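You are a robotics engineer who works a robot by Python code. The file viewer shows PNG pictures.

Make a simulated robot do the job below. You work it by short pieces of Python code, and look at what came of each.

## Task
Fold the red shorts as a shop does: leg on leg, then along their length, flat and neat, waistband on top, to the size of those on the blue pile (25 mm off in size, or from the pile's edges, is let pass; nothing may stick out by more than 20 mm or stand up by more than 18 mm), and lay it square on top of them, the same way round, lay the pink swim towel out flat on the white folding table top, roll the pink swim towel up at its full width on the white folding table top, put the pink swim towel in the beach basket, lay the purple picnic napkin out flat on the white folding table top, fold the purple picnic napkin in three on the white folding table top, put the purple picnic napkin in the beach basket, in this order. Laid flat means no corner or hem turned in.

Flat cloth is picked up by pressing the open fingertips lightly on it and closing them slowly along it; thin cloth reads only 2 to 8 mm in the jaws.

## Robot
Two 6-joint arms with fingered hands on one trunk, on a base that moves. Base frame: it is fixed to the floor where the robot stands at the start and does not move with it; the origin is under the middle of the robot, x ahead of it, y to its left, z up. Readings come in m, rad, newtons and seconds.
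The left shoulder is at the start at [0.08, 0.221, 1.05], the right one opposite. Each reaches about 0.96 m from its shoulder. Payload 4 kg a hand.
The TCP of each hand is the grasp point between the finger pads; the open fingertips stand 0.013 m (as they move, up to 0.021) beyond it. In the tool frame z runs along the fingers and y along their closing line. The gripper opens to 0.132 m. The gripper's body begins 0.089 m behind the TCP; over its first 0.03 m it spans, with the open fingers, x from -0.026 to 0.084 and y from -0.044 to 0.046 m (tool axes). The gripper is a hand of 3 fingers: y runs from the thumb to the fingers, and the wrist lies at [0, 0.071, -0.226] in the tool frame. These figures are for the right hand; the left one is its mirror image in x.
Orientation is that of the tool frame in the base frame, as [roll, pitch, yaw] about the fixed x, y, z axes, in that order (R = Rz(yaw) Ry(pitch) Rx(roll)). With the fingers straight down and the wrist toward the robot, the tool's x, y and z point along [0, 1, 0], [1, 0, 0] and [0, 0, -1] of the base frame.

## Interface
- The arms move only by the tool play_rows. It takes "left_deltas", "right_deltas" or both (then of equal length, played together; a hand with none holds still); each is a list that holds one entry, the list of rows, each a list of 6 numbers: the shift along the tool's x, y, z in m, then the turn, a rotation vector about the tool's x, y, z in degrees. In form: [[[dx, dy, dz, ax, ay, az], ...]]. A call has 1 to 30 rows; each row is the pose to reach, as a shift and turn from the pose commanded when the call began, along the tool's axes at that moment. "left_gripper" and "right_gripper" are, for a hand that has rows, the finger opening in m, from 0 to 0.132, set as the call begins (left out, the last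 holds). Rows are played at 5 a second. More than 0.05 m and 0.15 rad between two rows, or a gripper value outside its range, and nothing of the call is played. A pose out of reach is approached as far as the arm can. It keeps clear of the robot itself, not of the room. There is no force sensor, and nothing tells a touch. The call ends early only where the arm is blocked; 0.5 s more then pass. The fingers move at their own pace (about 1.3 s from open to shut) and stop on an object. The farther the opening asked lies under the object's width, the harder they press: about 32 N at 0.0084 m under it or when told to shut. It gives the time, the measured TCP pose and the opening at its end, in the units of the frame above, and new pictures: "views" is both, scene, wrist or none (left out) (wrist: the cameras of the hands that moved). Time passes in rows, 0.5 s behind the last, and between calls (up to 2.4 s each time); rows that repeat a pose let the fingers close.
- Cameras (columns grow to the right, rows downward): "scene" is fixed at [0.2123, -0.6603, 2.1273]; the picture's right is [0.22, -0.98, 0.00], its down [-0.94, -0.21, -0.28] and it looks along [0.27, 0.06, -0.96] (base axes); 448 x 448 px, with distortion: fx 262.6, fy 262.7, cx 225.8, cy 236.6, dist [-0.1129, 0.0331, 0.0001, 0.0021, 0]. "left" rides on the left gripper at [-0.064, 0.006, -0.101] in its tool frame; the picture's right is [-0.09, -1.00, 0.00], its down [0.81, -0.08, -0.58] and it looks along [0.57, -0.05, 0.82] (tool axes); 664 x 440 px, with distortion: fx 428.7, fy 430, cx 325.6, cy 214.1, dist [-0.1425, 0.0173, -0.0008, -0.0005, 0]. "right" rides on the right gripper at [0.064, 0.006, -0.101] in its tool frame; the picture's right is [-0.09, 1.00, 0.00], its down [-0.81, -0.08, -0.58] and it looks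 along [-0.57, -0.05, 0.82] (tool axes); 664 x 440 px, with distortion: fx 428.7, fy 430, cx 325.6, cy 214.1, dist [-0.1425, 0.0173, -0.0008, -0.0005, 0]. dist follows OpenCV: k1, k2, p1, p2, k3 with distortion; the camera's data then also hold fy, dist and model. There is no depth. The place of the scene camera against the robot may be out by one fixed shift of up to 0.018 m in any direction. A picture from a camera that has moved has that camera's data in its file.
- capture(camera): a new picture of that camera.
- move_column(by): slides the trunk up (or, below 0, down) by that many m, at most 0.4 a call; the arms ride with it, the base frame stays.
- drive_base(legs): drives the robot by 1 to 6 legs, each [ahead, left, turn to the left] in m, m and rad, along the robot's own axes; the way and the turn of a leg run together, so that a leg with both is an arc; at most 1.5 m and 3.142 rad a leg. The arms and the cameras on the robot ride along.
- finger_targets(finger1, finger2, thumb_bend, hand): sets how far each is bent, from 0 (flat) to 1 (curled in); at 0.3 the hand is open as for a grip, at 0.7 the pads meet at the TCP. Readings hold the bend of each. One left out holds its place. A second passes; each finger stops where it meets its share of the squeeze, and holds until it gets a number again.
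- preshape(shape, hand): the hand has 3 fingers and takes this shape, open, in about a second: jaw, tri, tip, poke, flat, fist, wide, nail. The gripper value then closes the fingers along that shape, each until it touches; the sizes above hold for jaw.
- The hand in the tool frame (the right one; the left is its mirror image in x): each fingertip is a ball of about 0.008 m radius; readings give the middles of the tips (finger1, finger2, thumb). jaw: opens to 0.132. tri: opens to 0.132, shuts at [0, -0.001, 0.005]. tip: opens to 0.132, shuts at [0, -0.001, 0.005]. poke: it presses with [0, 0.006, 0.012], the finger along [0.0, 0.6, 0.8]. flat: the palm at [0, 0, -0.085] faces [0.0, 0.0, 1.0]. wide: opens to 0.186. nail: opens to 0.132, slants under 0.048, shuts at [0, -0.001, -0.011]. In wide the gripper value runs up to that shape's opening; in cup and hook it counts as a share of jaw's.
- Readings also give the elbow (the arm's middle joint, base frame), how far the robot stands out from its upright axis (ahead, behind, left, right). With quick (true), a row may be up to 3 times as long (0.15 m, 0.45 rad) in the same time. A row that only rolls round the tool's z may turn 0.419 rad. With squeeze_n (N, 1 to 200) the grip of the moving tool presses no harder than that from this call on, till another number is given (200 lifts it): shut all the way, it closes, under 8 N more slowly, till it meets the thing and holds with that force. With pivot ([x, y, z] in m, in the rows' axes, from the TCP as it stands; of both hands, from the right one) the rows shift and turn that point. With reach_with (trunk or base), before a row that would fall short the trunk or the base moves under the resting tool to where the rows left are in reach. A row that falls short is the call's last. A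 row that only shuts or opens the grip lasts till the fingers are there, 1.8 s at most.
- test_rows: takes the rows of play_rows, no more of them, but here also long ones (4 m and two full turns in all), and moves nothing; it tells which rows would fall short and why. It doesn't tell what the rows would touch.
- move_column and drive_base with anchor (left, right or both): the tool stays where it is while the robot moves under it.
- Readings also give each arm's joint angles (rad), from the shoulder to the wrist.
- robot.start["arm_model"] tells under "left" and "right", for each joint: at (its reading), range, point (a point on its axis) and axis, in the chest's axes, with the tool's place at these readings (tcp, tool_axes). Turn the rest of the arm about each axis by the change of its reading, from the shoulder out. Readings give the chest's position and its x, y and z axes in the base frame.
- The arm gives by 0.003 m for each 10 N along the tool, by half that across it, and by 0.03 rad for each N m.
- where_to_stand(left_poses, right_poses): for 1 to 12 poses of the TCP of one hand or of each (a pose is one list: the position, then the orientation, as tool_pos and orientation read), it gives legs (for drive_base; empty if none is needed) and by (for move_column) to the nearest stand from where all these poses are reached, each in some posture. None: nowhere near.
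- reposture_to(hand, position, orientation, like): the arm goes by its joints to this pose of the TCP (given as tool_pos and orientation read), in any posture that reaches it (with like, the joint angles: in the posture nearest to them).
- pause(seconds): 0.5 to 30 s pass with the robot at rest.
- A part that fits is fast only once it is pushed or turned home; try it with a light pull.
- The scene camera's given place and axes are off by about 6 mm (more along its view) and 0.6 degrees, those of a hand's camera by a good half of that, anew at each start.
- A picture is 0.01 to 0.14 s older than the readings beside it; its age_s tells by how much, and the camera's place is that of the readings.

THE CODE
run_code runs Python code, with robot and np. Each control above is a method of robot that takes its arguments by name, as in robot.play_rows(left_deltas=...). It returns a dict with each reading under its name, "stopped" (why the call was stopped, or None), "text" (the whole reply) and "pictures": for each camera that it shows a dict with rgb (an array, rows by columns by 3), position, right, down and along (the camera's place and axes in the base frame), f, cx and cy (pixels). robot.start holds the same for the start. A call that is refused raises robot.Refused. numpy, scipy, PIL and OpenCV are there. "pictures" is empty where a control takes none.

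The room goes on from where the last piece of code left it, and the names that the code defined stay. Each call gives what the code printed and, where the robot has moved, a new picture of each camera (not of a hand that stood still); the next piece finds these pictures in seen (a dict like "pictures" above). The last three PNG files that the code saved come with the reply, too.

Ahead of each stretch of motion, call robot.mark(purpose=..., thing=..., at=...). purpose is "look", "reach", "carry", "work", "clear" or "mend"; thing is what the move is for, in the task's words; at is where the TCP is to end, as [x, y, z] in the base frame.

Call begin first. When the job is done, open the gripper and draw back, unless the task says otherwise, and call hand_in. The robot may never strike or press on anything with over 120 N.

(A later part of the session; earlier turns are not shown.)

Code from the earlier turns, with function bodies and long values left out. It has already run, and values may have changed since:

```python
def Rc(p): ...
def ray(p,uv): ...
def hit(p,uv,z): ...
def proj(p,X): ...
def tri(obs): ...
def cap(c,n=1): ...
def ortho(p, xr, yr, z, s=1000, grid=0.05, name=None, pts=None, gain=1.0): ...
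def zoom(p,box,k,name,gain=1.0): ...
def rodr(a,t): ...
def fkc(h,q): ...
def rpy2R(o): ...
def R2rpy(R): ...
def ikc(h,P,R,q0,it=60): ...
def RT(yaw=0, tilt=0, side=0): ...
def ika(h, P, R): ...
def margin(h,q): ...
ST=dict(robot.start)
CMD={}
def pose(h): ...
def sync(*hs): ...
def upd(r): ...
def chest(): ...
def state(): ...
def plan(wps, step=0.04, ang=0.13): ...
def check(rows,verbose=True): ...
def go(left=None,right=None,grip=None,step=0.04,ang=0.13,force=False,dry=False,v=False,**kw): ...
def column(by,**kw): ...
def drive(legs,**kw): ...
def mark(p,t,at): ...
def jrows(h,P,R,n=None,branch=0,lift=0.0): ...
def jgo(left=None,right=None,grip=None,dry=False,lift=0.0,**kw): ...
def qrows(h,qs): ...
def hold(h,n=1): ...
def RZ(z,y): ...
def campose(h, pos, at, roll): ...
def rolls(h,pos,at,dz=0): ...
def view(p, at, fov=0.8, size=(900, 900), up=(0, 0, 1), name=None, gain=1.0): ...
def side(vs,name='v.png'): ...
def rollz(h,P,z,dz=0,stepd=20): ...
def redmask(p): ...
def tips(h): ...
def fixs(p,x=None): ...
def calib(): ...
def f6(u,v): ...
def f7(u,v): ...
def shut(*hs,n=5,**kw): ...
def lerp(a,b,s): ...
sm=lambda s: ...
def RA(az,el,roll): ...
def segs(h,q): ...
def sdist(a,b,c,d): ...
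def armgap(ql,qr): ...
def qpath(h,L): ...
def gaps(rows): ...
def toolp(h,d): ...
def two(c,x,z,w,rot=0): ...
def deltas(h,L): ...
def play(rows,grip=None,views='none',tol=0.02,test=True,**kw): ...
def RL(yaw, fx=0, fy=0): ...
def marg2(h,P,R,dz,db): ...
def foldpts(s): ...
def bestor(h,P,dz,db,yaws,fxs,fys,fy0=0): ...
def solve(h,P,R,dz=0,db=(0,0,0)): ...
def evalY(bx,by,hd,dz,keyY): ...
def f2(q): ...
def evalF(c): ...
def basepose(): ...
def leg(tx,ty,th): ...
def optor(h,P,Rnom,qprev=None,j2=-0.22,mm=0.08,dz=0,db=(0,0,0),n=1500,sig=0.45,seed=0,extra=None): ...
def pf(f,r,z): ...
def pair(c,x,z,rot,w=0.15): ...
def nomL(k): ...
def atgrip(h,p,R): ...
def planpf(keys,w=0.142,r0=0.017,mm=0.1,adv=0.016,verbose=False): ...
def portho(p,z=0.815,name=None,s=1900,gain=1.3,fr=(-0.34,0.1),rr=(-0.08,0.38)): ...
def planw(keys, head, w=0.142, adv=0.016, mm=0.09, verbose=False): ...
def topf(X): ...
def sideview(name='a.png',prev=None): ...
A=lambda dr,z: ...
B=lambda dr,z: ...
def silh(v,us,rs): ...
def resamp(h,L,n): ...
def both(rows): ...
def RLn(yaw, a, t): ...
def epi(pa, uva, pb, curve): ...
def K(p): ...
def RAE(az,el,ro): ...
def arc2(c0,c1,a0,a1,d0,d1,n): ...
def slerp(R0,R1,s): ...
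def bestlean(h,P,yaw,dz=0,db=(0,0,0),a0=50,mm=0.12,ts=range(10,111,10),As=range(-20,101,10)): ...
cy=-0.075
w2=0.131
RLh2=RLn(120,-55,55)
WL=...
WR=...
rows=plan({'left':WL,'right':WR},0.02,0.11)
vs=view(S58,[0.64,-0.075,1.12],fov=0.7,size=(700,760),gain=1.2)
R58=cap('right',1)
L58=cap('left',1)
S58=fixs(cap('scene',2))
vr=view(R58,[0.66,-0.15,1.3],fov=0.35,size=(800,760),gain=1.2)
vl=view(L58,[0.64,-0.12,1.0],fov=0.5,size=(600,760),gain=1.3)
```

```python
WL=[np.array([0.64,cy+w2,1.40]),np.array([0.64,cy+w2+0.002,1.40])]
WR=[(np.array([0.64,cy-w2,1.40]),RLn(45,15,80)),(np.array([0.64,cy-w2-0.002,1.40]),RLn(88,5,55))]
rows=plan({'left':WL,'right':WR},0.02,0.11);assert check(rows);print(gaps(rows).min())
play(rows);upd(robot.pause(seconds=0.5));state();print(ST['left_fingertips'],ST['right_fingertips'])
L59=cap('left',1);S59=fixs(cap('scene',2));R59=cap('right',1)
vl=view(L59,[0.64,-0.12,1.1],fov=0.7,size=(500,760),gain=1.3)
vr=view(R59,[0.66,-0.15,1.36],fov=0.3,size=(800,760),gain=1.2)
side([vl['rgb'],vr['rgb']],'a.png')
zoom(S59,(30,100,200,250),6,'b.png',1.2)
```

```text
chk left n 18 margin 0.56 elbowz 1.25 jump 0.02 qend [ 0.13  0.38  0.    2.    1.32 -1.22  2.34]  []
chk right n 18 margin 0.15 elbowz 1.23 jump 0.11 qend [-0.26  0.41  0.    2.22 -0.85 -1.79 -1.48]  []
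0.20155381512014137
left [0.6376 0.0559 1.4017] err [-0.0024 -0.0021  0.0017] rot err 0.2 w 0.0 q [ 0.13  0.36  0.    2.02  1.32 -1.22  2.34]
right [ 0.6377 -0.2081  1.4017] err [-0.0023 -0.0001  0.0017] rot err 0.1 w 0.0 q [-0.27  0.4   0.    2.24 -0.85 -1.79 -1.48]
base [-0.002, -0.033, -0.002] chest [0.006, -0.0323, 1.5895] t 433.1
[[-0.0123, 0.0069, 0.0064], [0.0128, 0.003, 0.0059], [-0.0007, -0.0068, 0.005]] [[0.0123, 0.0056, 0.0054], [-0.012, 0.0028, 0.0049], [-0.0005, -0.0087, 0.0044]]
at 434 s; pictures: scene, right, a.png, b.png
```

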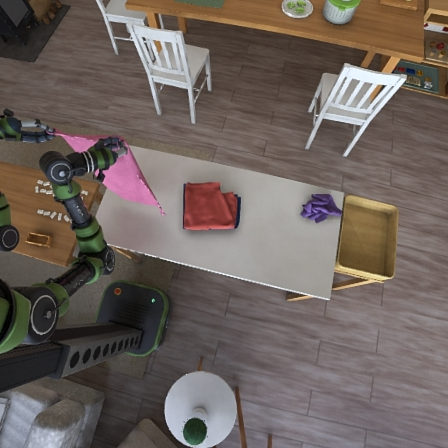

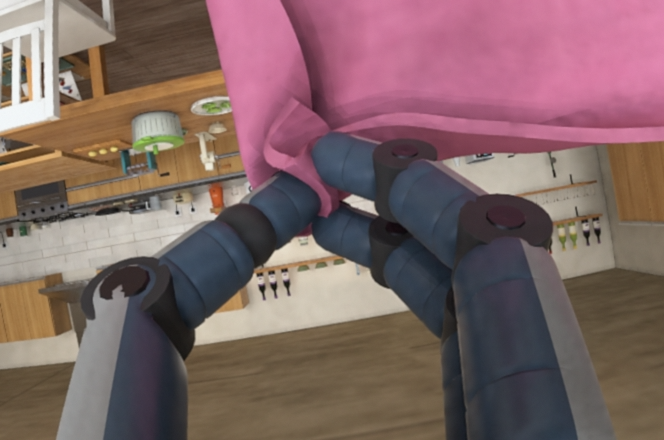

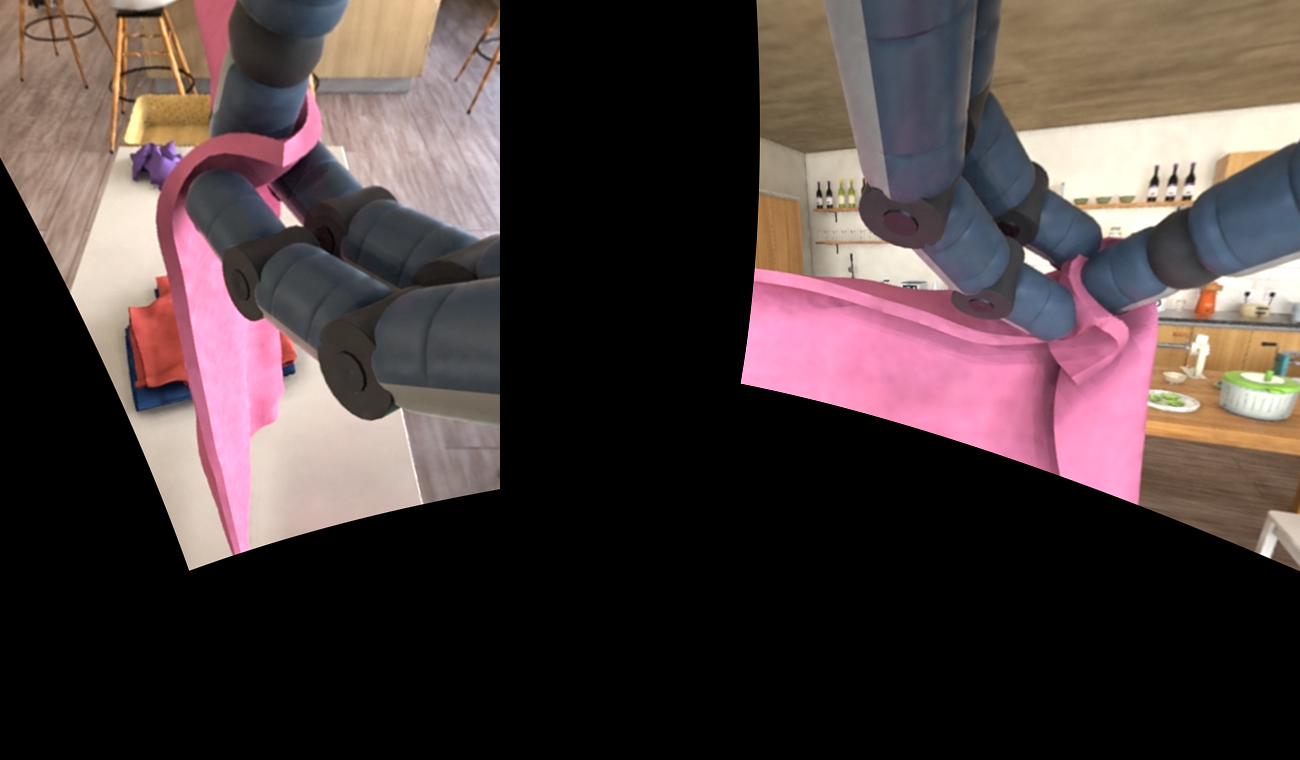

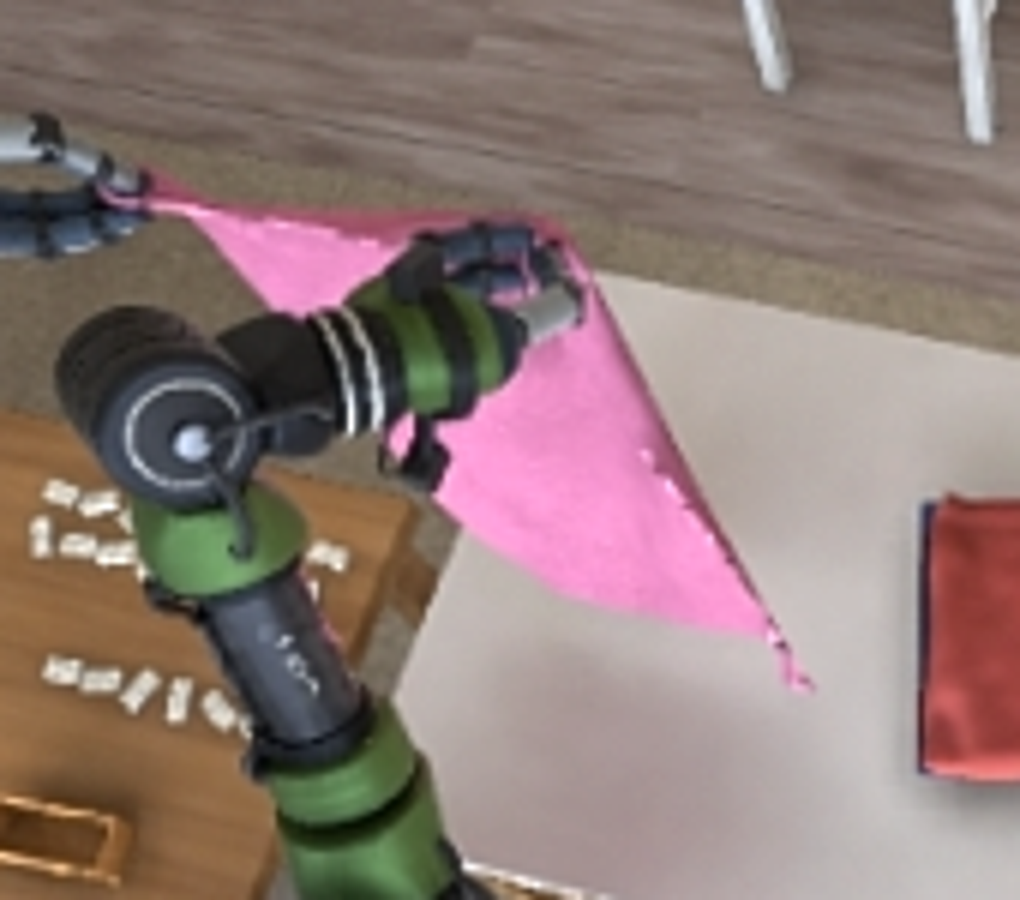

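```python
cy=-0.062;w2=0.133
for nm,x,z,dz,dx in [('hang0',0.35,1.40,0,0),('hang0 low',0.35,1.25,0,0),('hang-0.1',0.35,1.38,0,-0.1),('hang-0.1 low',0.35,1.22,0,-0.1),('mid',0.6,0.95,-0.2,-0.1),('far',0.965,0.80,-0.35,0.11),('far',0.965,0.80,-0.45,0.11)]:
    print(nm,x,z,dz,dx)
    for yaw in (60,90,110): print('   R',yaw,bestlean('right',[x,cy-w2,z],yaw,dz,(dx,0,0),a0=0,As=range(-40,61,10)))
    for yaw in (90,120): print('   L',yaw,bestlean('left',[x,cy+w2,z],yaw,dz,(dx,0,0),a0=-40,As=range(-100,21,10)))
```

```text
hang0 0.35 1.4 0 0
   R 60 (None, 0)
   R 90 (None, 0)
   R 110 ((-40, 80, array([-1.12, -0.21,  0.  ,  2.4 , -2.29, -1.76, -1.83]), np.float64(0.16)), 2)
   L 90 ((-100, 50, array([ 0.32,  0.16,  0.  ,  2.43,  1.9 , -1.77,  2.76]), np.float64(0.14)), 15)
   L 120 ((-90, 80, array([ 0.46, -0.21,  0.  ,  2.41,  1.98, -1.4 ,  2.75]), np.float64(0.16)), 4)
hang0 low 0.35 1.25 0 0
   R 60 (None, 0)
   R 90 (None, 0)
   R 110 (None, 0)
   L 90 ((-80, 40, array([ 0.31, -0.21,  0.  ,  2.41,  1.57, -1.88,  2.06]), np.float64(0.13)), 16)
   L 120 ((-100, 40, array([ 0.28, -0.17,  0.  ,  2.41,  1.36, -1.74,  2.65]), np.float64(0.16)), 9)
hang-0.1 0.35 1.38 0 -0.1
   R 60 ((-20, 90, array([-0.84, -0.16,  0.  ,  2.41, -1.68, -1.89, -0.54]), np.float64(0.12)), 5)
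   R 90 ((-30, 60, array([-0.79,  0.08,  0.  ,  2.41, -1.78, -1.86, -1.65]), np.float64(0.15)), 17)
   R 110 ((-40, 40, array([-0.71,  0.24,  0.  ,  2.41, -1.61, -1.85, -2.3 ]), np.float64(0.15)), 16)
   L 90 ((-70, 40, array([ 0.22,  0.25,  0.  ,  2.38,  1.56, -1.79,  2.39]), np.float64(0.19)), 44)
   L 120 ((-80, 40, array([ 0.22,  0.23,  0.  ,  2.42,  1.32, -1.66,  2.88]), np.float64(0.13)), 29)
hang-0.1 low 0.35 1.22 0 -0.1
   R 60 ((50, 70, array([ 0.32, -0.26,  0.  ,  2.4 ,  0.45, -1.79, -1.12]), np.float64(0.17)), 6)
   R 90 ((0, 40, array([-0.52, -0.19,  0.  ,  2.44, -0.99, -1.86, -1.28]), np.float64(0.13)), 8)
   R 110 ((0, 30, array([-0.49, -0.15,  0.  ,  2.44, -0.96, -1.77, -1.7 ]), np.float64(0.13)), 22)
   L 90 ((-40, 20, array([-0.  , -0.  ,  0.  ,  2.33,  0.97, -1.84,  1.99]), np.float64(0.17)), 61)
   L 120 ((-40, 10, array([-0.11,  0.01,  0.  ,  2.37,  0.64, -1.71,  2.49]), np.float64(0.19)), 67)
mid 0.6 0.95 -0.2 -0.1
   R 60 ((10, 30, array([-0.18,  0.5 ,  0.  ,  1.46, -0.55, -1.89, -0.92]), np.float64(0.12)), 81)
   R 90 ((0, 10, array([-0.22,  0.64,  0.  ,  1.24, -0.74, -1.81, -1.49]), np.float64(0.2)), 115)
   R 110 ((0, 10, array([-0.22,  0.57,  0.  ,  1.35, -0.73, -1.61, -1.79]), np.float64(0.39)), 114)
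   L 90 ((-40, 10, array([-0.04,  0.62,  0.  ,  1.24,  0.81, -1.65,  1.72]), np.float64(0.36)), 113)
   L 120 ((-40, 10, array([-0.06,  0.52,  0.  ,  1.4 ,  0.68, -1.37,  2.18]), np.float64(0.64)), 115)
far 0.965 0.8 -0.35 0.11
   R 60 ((0, 40, array([-0.18,  0.93,  0.  ,  0.61, -0.64, -1.41, -0.59]), np.float64(0.58)), 50)
   R 90 ((0, 30, array([-0.19,  0.98,  0.  ,  0.51, -0.83, -1.26, -1.01]), np.float64(0.48)), 56)
   R 110 ((10, 20, array([-0.16,  1.07,  0.  ,  0.38, -0.79, -1.1 , -1.38]), np.float64(0.35)), 58)
   L 90 ((-20, 30, array([-0.02,  0.99,  0.  ,  0.47,  0.98, -1.16,  1.12]), np.float64(0.44)), 38)
   L 120 ((-30, 20, array([-0.03,  1.01,  0.  ,  0.44,  0.96, -0.93,  1.66]), np.float64(0.41)), 44)
far 0.965 0.8 -0.45 0.11
   R 60 ((0, 30, array([-0.17,  1.14,  0.  ,  0.55, -0.61, -1.66, -0.78]), np.float64(0.35)), 75)
   R 90 ((0, 20, array([-0.18,  1.2 ,  0.  ,  0.42, -0.75, -1.46, -1.23]), np.float64(0.38)), 86)
   R 110 ((0, 20, array([-0.18,  1.03,  0.  ,  0.74, -0.77, -1.35, -1.6 ]), np.float64(0.66)), 95)
   L 90 ((-30, 20, array([-0.02,  1.24,  0.  ,  0.31,  0.9 , -1.33,  1.34]), np.float64(0.27)), 65)
   L 120 ((-40, 10, array([-0.05,  1.23,  0.  ,  0.35,  0.76, -1.12,  1.94]), np.float64(0.31)), 77)
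at 434 s; pictures: none, as the robot has not moved
```

```python
mark('carry','pink swim towel',[0.345,cy+w2,1.24])
b=basepose();drive([[-0.10,0.0,0.0]]);print(basepose())
WL=[(np.array([0.43,cy+w2,1.415]),RLn(112,-62,50)),(np.array([0.345,cy+w2,1.405]),RLn(105,-70,45)),(np.array([0.335,cy+w2,1.32]),RLn(108,-65,38)),(np.array([0.345,cy+w2,1.23]),RLn(112,-55,32))]
WR=[(np.array([0.43,cy-w2,1.415]),RLn(100,-15,50)),(np.array([0.345,cy-w2,1.405]),RLn(110,-40,45)),(np.array([0.335,cy-w2,1.32]),RLn(112,-30,38)),(np.array([0.345,cy-w2,1.23]),RLn(110,-10,32))]
rows=plan({'left':WL,'right':WR},0.02,0.11);ok=check(rows);print(gaps(rows).round(2))
```

```text
[-0.0895 -0.0344  0.0014]
chk left n 21 margin 0.09 elbowz 1.21 jump 0.05 qend [ 0.14 -0.16  0.    2.39  1.13 -1.53  2.16]  []
chk right n 21 margin 0.09 elbowz 1.21 jump 0.09 qend [-0.58 -0.15  0.    2.44 -1.11 -1.8  -1.71]  []
[0.2  0.19 0.18 0.18 0.17 0.16 0.15 0.14 0.13 0.11 0.1  0.11 0.11 0.11 0.12 0.12 0.13 0.13 0.14 0.15 0.15]
at 436 s; pictures: scene, right, left
```

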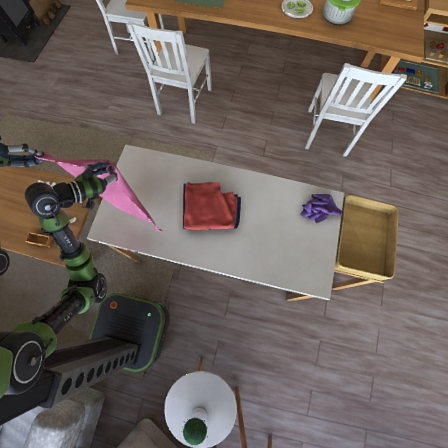

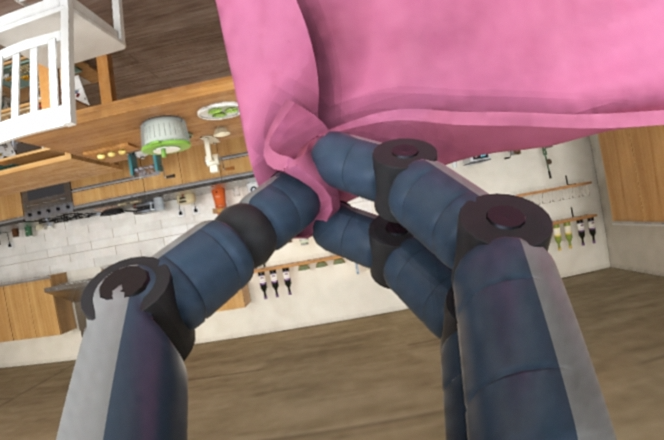

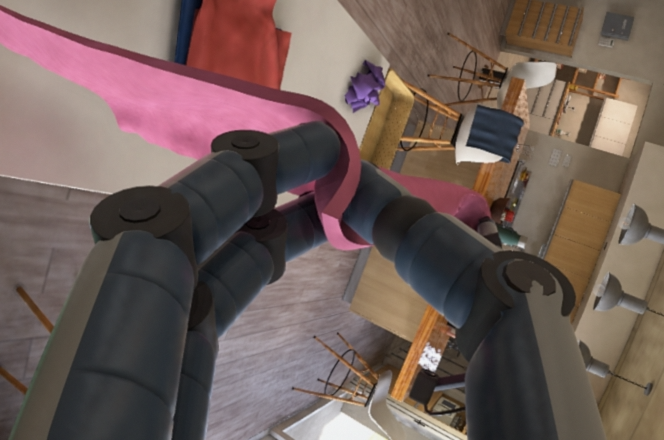

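```python
play(rows);state();print(ST['left_fingertips'],ST['right_fingertips'])
L60=cap('left',1);S60=fixs(cap('scene',2))
vl=view(L60,[0.36,-0.1,0.95],fov=0.7,size=(600,760),gain=1.3)
vs=view(S60,[0.4,-0.07,0.95],fov=0.7,size=(700,760),gain=1.2)
side([vl['rgb'],vs['rgb']],'a.png')
```

```text
left [0.3417 0.0721 1.2313] err [-0.0033  0.0011  0.0013] rot err 0.4 w 0.0 q [ 0.14 -0.17  0.    2.37  1.13 -1.52  2.13]
right [ 0.3424 -0.1951  1.2303] err [-0.0026 -0.0001  0.0003] rot err 0.2 w 0.0 q [-0.58 -0.16  0.    2.43 -1.11 -1.79 -1.69]
base [-0.0999, -0.0313, 0.001] chest [-0.0967, -0.0327, 1.5891] t 444.2
[[-0.0123, 0.0069, 0.0064], [0.0128, 0.003, 0.0059], [-0.0007, -0.0068, 0.005]] [[0.0123, 0.0056, 0.0054], [-0.012, 0.0028, 0.0049], [-0.0005, -0.0087, 0.0044]]
at 445 s; pictures: scene, right, left, a.png
```

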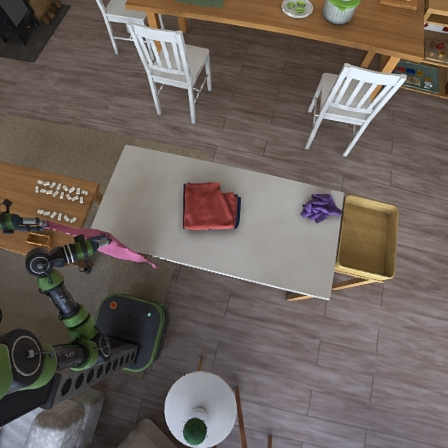

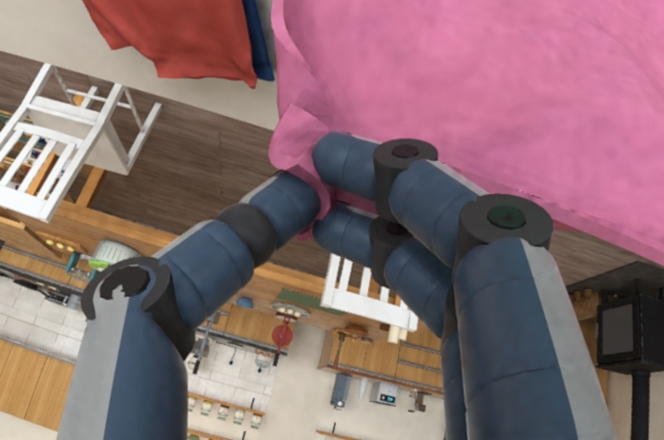

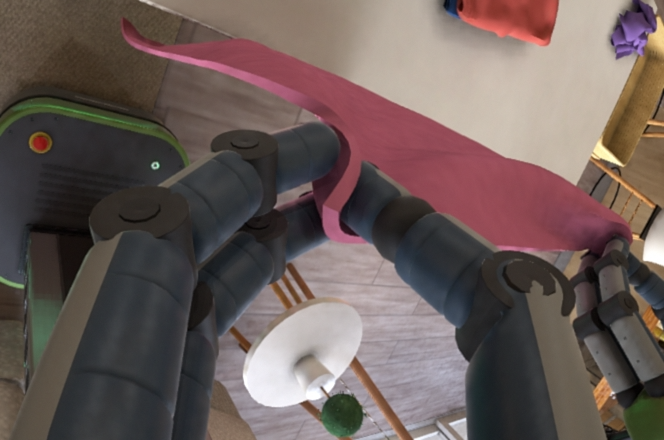

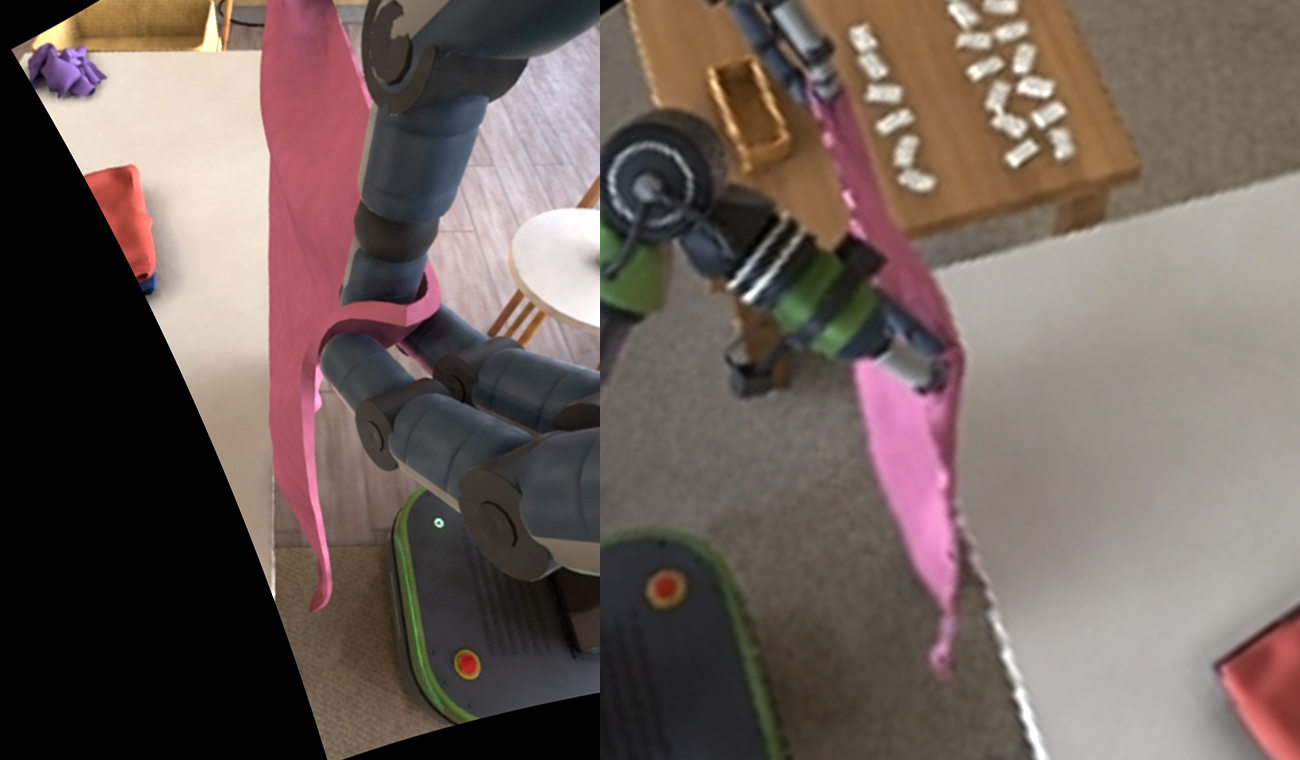

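```python
mark('carry','pink swim towel',[0.70,cy+w2,0.85])
column(-0.32)
print(CMD['left'][0],CMD['right'][0])
WL=[(np.array([0.45,cy+w2,0.895]),RLn(116,-50,30)),(np.array([0.70,cy+w2,0.86]),RLn(125,-35,35))]
WR=[(np.array([0.45,cy-w2,0.895]),RLn(105,-5,28)),(np.array([0.70,cy-w2,0.86]),RLn(100,5,25))]
rows=plan({'left':WL,'right':WR},0.025,0.11);ok=check(rows);print(gaps(rows).round(2))
assert ok
play(rows);state();print(ST['left_fingertips'],ST['right_fingertips'])
S61=fixs(cap('scene',2));ortho(S61,(0.25,1.05),(-0.45,0.25),0.785,s=1100,name='a.png')
```

```text
[0.3427 0.0728 0.9098] [ 0.3397 -0.1955  0.9107]
chk left n 16 margin 0.24 elbowz 0.89 jump 0.11 qend [ 0.01  0.59  0.    1.19  1.07 -0.98  1.83]  []
chk right n 16 margin 0.18 elbowz 0.89 jump 0.14 qend [-0.19  0.74  0.    1.07 -0.75 -1.44 -1.43]  []
[0.15 0.15 0.15 0.15 0.15 0.15 0.15 0.15 0.16 0.16 0.16 0.16 0.16 0.16 0.16 0.16]
left [0.6998 0.0705 0.8581] err [-0.0002 -0.0005 -0.0019] rot err 0.2 w 0.0 q [ 0.01  0.57  0.    1.2   1.06 -0.98  1.84]
right [ 0.7013 -0.1937  0.86  ] err [0.0013 0.0013 0.    ] rot err 0.2 w 0.0 q [-0.2   0.74  0.    1.08 -0.76 -1.44 -1.44]
base [-0.0999, -0.0313, 0.001] chest [-0.0932, -0.0332, 1.2689] t 454.5
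[[-0.0123, 0.0069, 0.0064], [0.0128, 0.003, 0.0059], [-0.0007, -0.0068, 0.005]] [[0.0123, 0.0056, 0.0054], [-0.0128, 0.004, 0.0036], [-0.0005, -0.0087, 0.0044]]
at 455 s; pictures: scene, right, left, a.png
```

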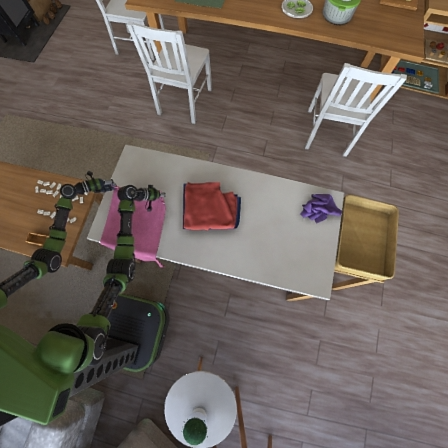

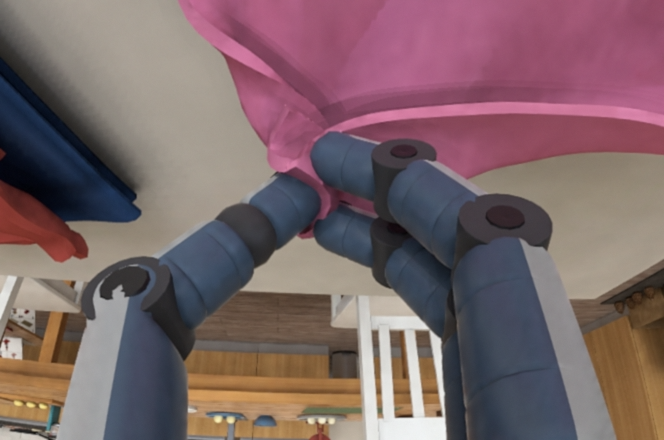

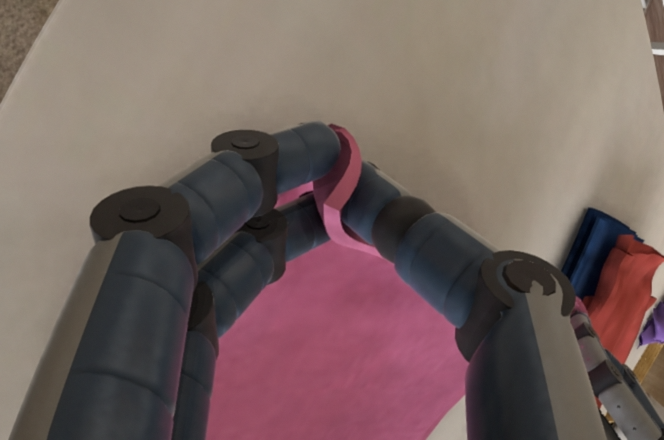

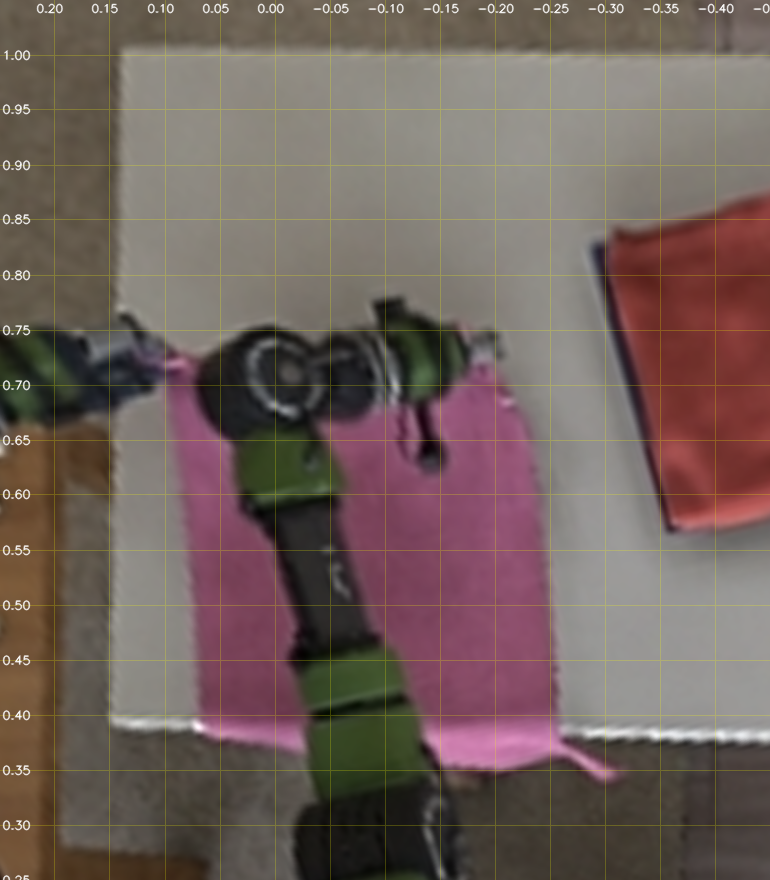

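```python
mark('carry','pink swim towel',[0.89,cy+w2,0.86])
drive([[0.19,0.0,0.0]]);state()
S61=fixs(cap('scene',2));ortho(S61,(0.25,1.05),(-0.45,0.25),0.785,s=1100,name='a.png')
```

```text
left [0.8907 0.0708 0.8585] err [0. 0. 0.] rot err 0.0 w 0.0 q [ 0.01  0.57  0.    1.21  1.06 -0.98  1.84]
right [ 0.8929 -0.1942  0.8592] err [0. 0. 0.] rot err 0.0 w 0.0 q [-0.2   0.74  0.    1.08 -0.76 -1.44 -1.44]
base [0.0913, -0.0319, 0.003] chest [0.0988, -0.0341, 1.2701] t 458.0
at 458 s; pictures: scene, right, left, a.png
```

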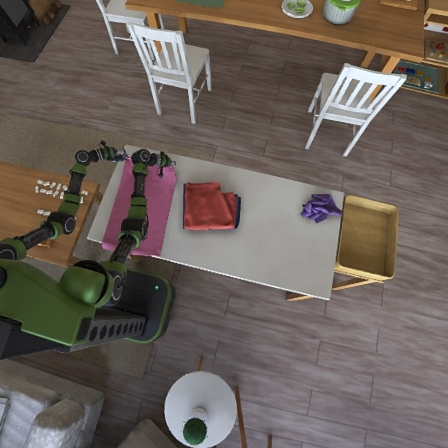

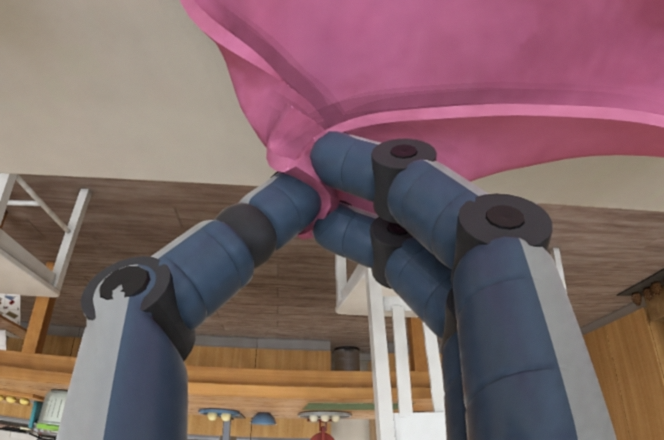

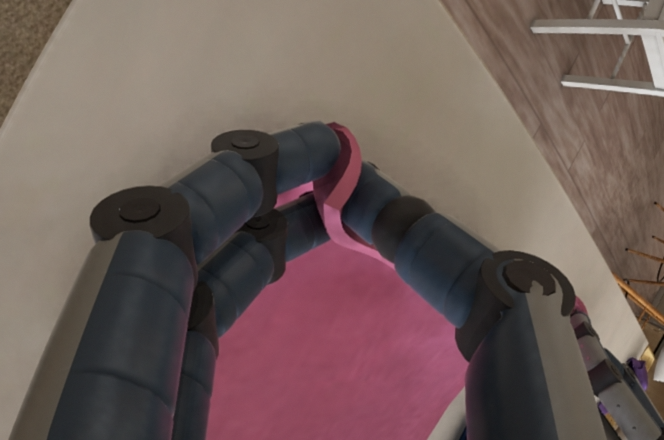

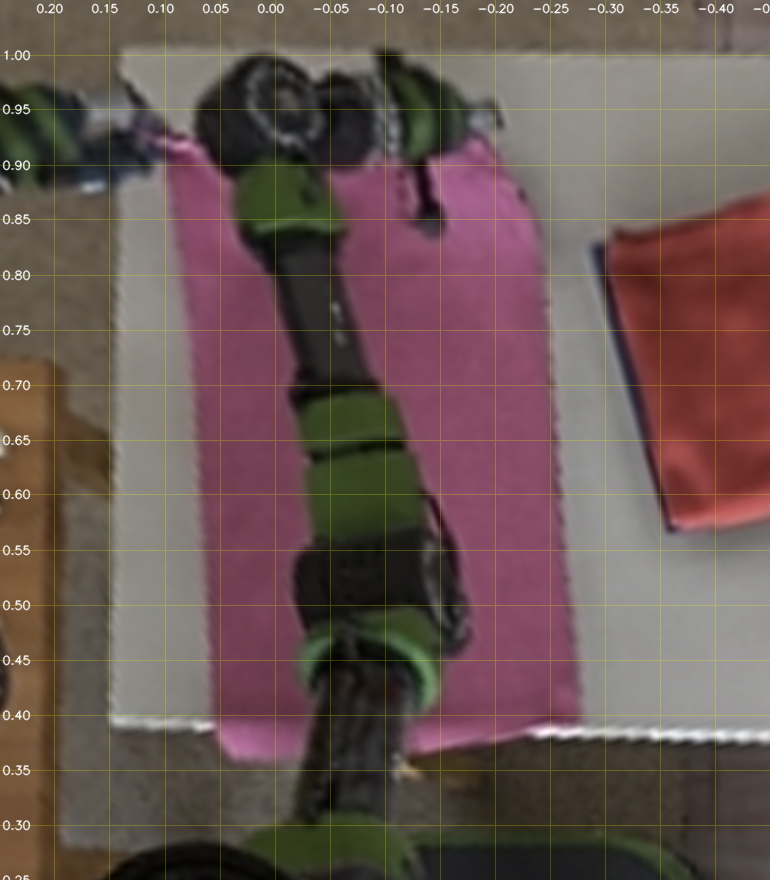

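```python
WL=[(np.array([0.94,0.066,0.835]),RLn(128,-30,37)),(np.array([0.966,0.062,0.803]),RLn(130,-28,38))]
WR=[(np.array([0.92,-0.198,0.84]),RLn(100,5,25)),(np.array([0.94,-0.203,0.815]),RLn(100,5,25))]
rows=plan({'left':WL,'right':WR},0.012,0.11);ok=check(rows);print(gaps(rows).round(2))
assert ok
mark('carry','pink swim towel',WL[-1][0])
play(rows);state();print(tips('left').round(3),tips('right').round(3))
S62=fixs(cap('scene',3));ortho(S62,(0.25,1.05),(-0.45,0.25),0.785,s=1100,name='a.png')
```

```text
chk left n 9 margin 0.48 elbowz 0.98 jump 0.13 qend [-0.02  0.86  0.    0.51  1.45 -0.7   1.29]  []
chk right n 9 margin 0.50 elbowz 1.02 jump 0.10 qend [-0.17  0.96  0.    0.53 -0.81 -1.19 -1.22]  []
[0.16 0.16 0.16 0.16 0.16 0.16 0.16 0.17 0.17]
left [0.9663 0.0623 0.803 ] err [0.0003 0.0003 0.    ] rot err 0.2 w 0.0 q [-0.02  0.84  0.    0.54  1.44 -0.7   1.3 ]
right [ 0.9394 -0.2024  0.8159] err [-0.0006  0.0006  0.0009] rot err 0.2 w 0.0 q [-0.17  0.94  0.    0.57 -0.8  -1.2  -1.23]
base [0.0913, -0.0319, 0.003] chest [0.0991, -0.0343, 1.2701] t 461.3
[[0.975 0.073 0.797]
 [0.959 0.054 0.794]
 [0.973 0.057 0.803]] [[ 0.93  -0.199  0.806]
 [ 0.952 -0.196  0.818]
 [ 0.943 -0.211  0.812]]
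at 462 s; pictures: scene, right, left, a.png
```

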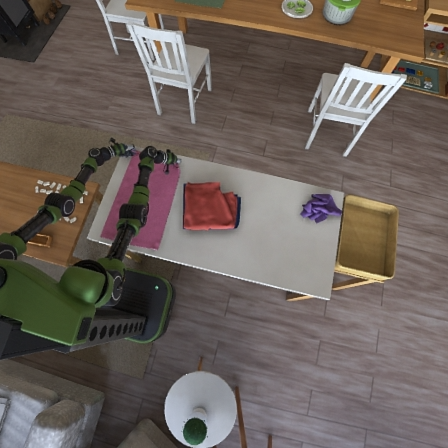

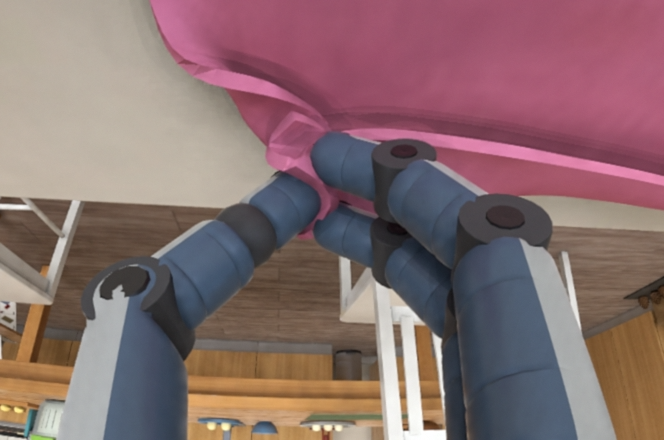

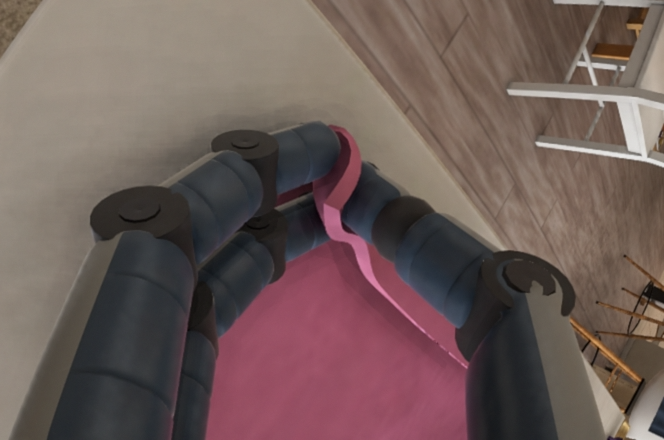

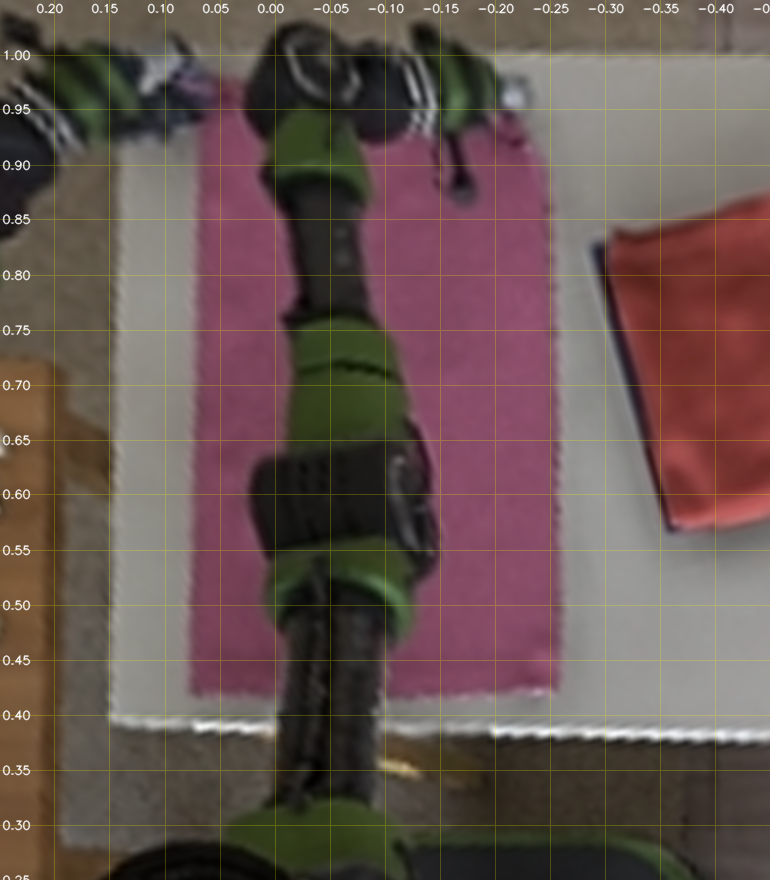

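```python
mark('clear','pink swim towel',[0.88,-0.22,0.95])
go(right=[np.array([0.953,-0.208,0.832])],step=0.008)
go(right=[np.array([0.953,-0.208,0.838]),np.array([0.945,-0.208,0.86]),(np.array([0.88,-0.22,0.95]),RLn(100,5,22))],step=[0.002,0.008,0.03],grip={'right':0.045})
R63=cap('right',1);L63=cap('left',1);side([L63['rgb'],R63['rgb']],'a.png')
```

```text
at 466 s; pictures: scene, right, a.png
```

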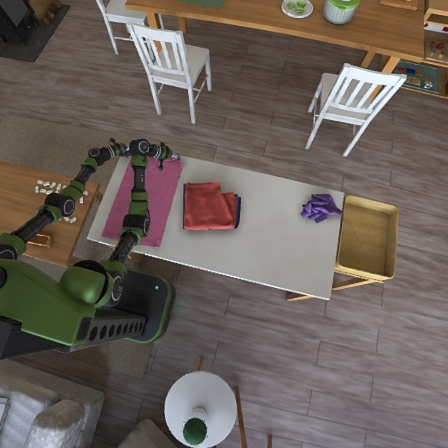

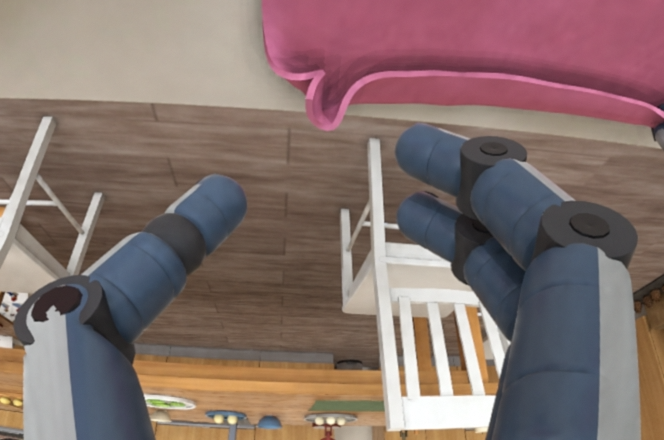

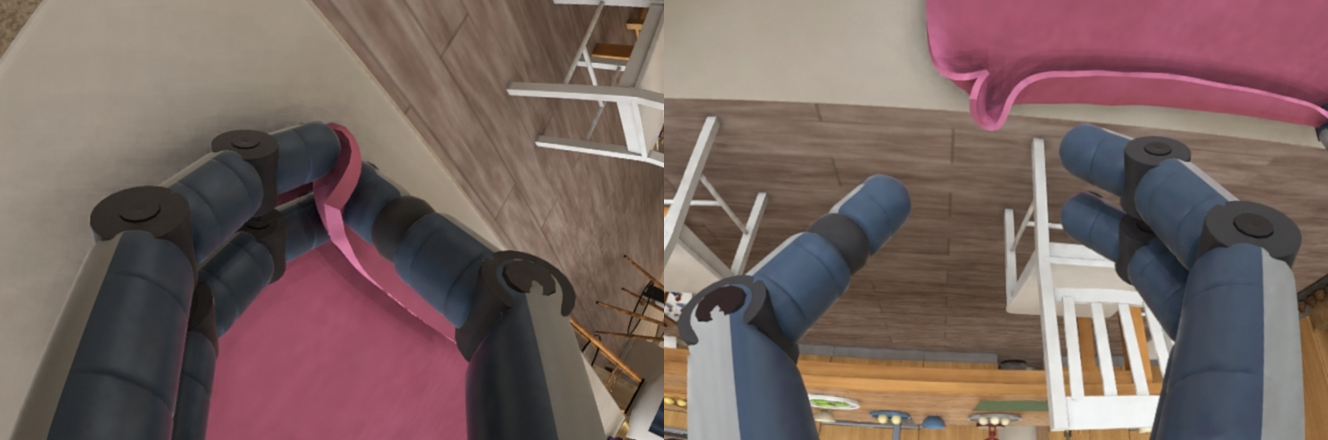

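```python
R63=cap('right',3);S63=fixs(cap('scene',4))
zoom(R63,(230,0,664,160),3,'a.png',1.3)
side([ortho(R63,(0.85,1.05),(-0.3,0.1),0.795,s=2300),],'b.png')
side([ortho(S63,(0.85,1.05),(-0.3,0.1),0.795,s=2300),],'c.png')
print(R63['position'])
```

```text
[ 0.7811 -0.2278  1.0204]
at 466 s; pictures: a.png, b.png, c.png
```

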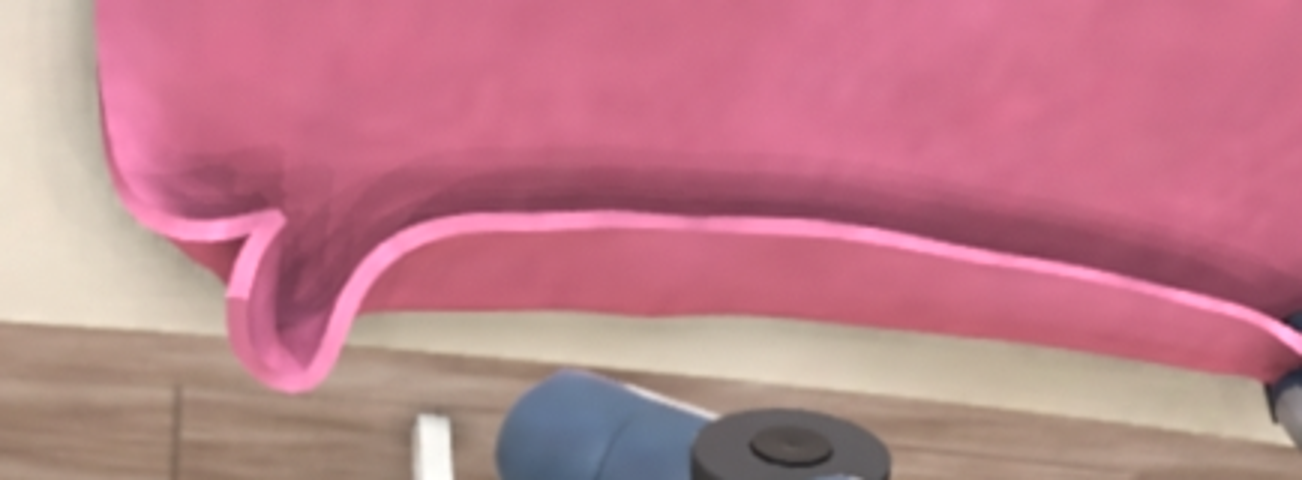

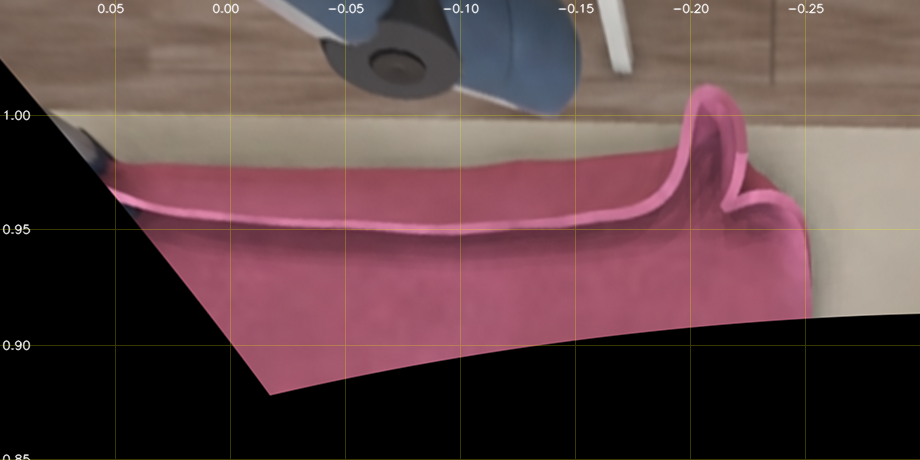

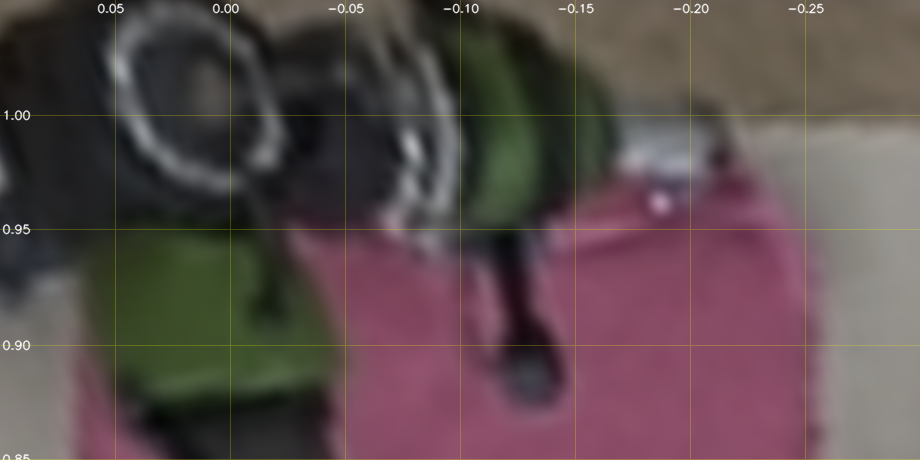

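```python
PLc,RLc=CMD['left'];zt=RLc[:,2]
mark('clear','pink swim towel',[0.85,0.14,0.93])
go(left=[PLc+[0.004,0.002,0.008],PLc+[0.006,0.02,0.014],PLc+[0.0,0.045,0.035],(np.array([0.85,0.14,0.93]),RLn(135,-30,30))],step=[0.003,0.008,0.015,0.035],grip={'left':0.028})
R63=cap('right',1);L63=cap('left',1);side([L63['rgb'],R63['rgb']],'a.png')
```

```text
at 470 s; pictures: scene, left, a.png
```

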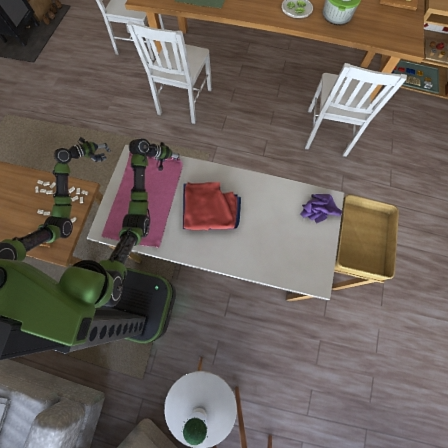

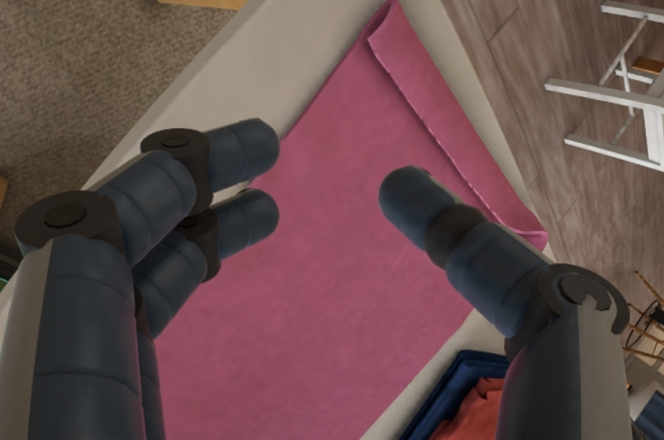

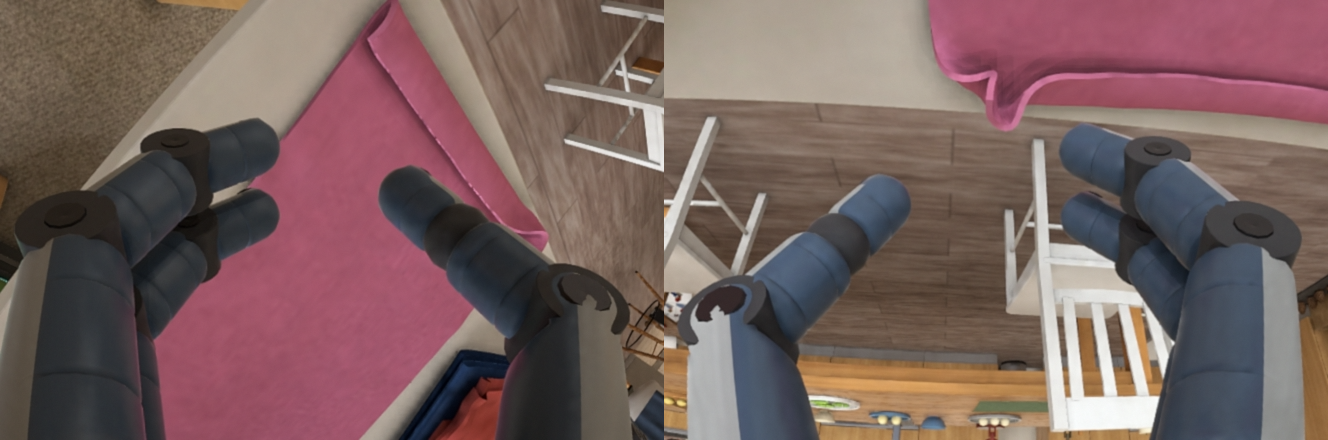

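```python
R64=cap('right',3);L64=cap('left',3)
side([ortho(R64,(0.85,1.05),(-0.3,0.1),0.797,s=1700,gain=1.2),ortho(L64,(0.85,1.05),(-0.3,0.1),0.797,s=1700,gain=1.3)],'a.png')
zoom(L64,(330,0,580,280),3.5,'b.png',1.4)
zoom(R64,(230,0,664,160),3,'c.png',1.3)
print(L64['position'])
```

```text
[0.8437 0.2153 1.0247]
at 470 s; pictures: a.png, b.png, c.png
```

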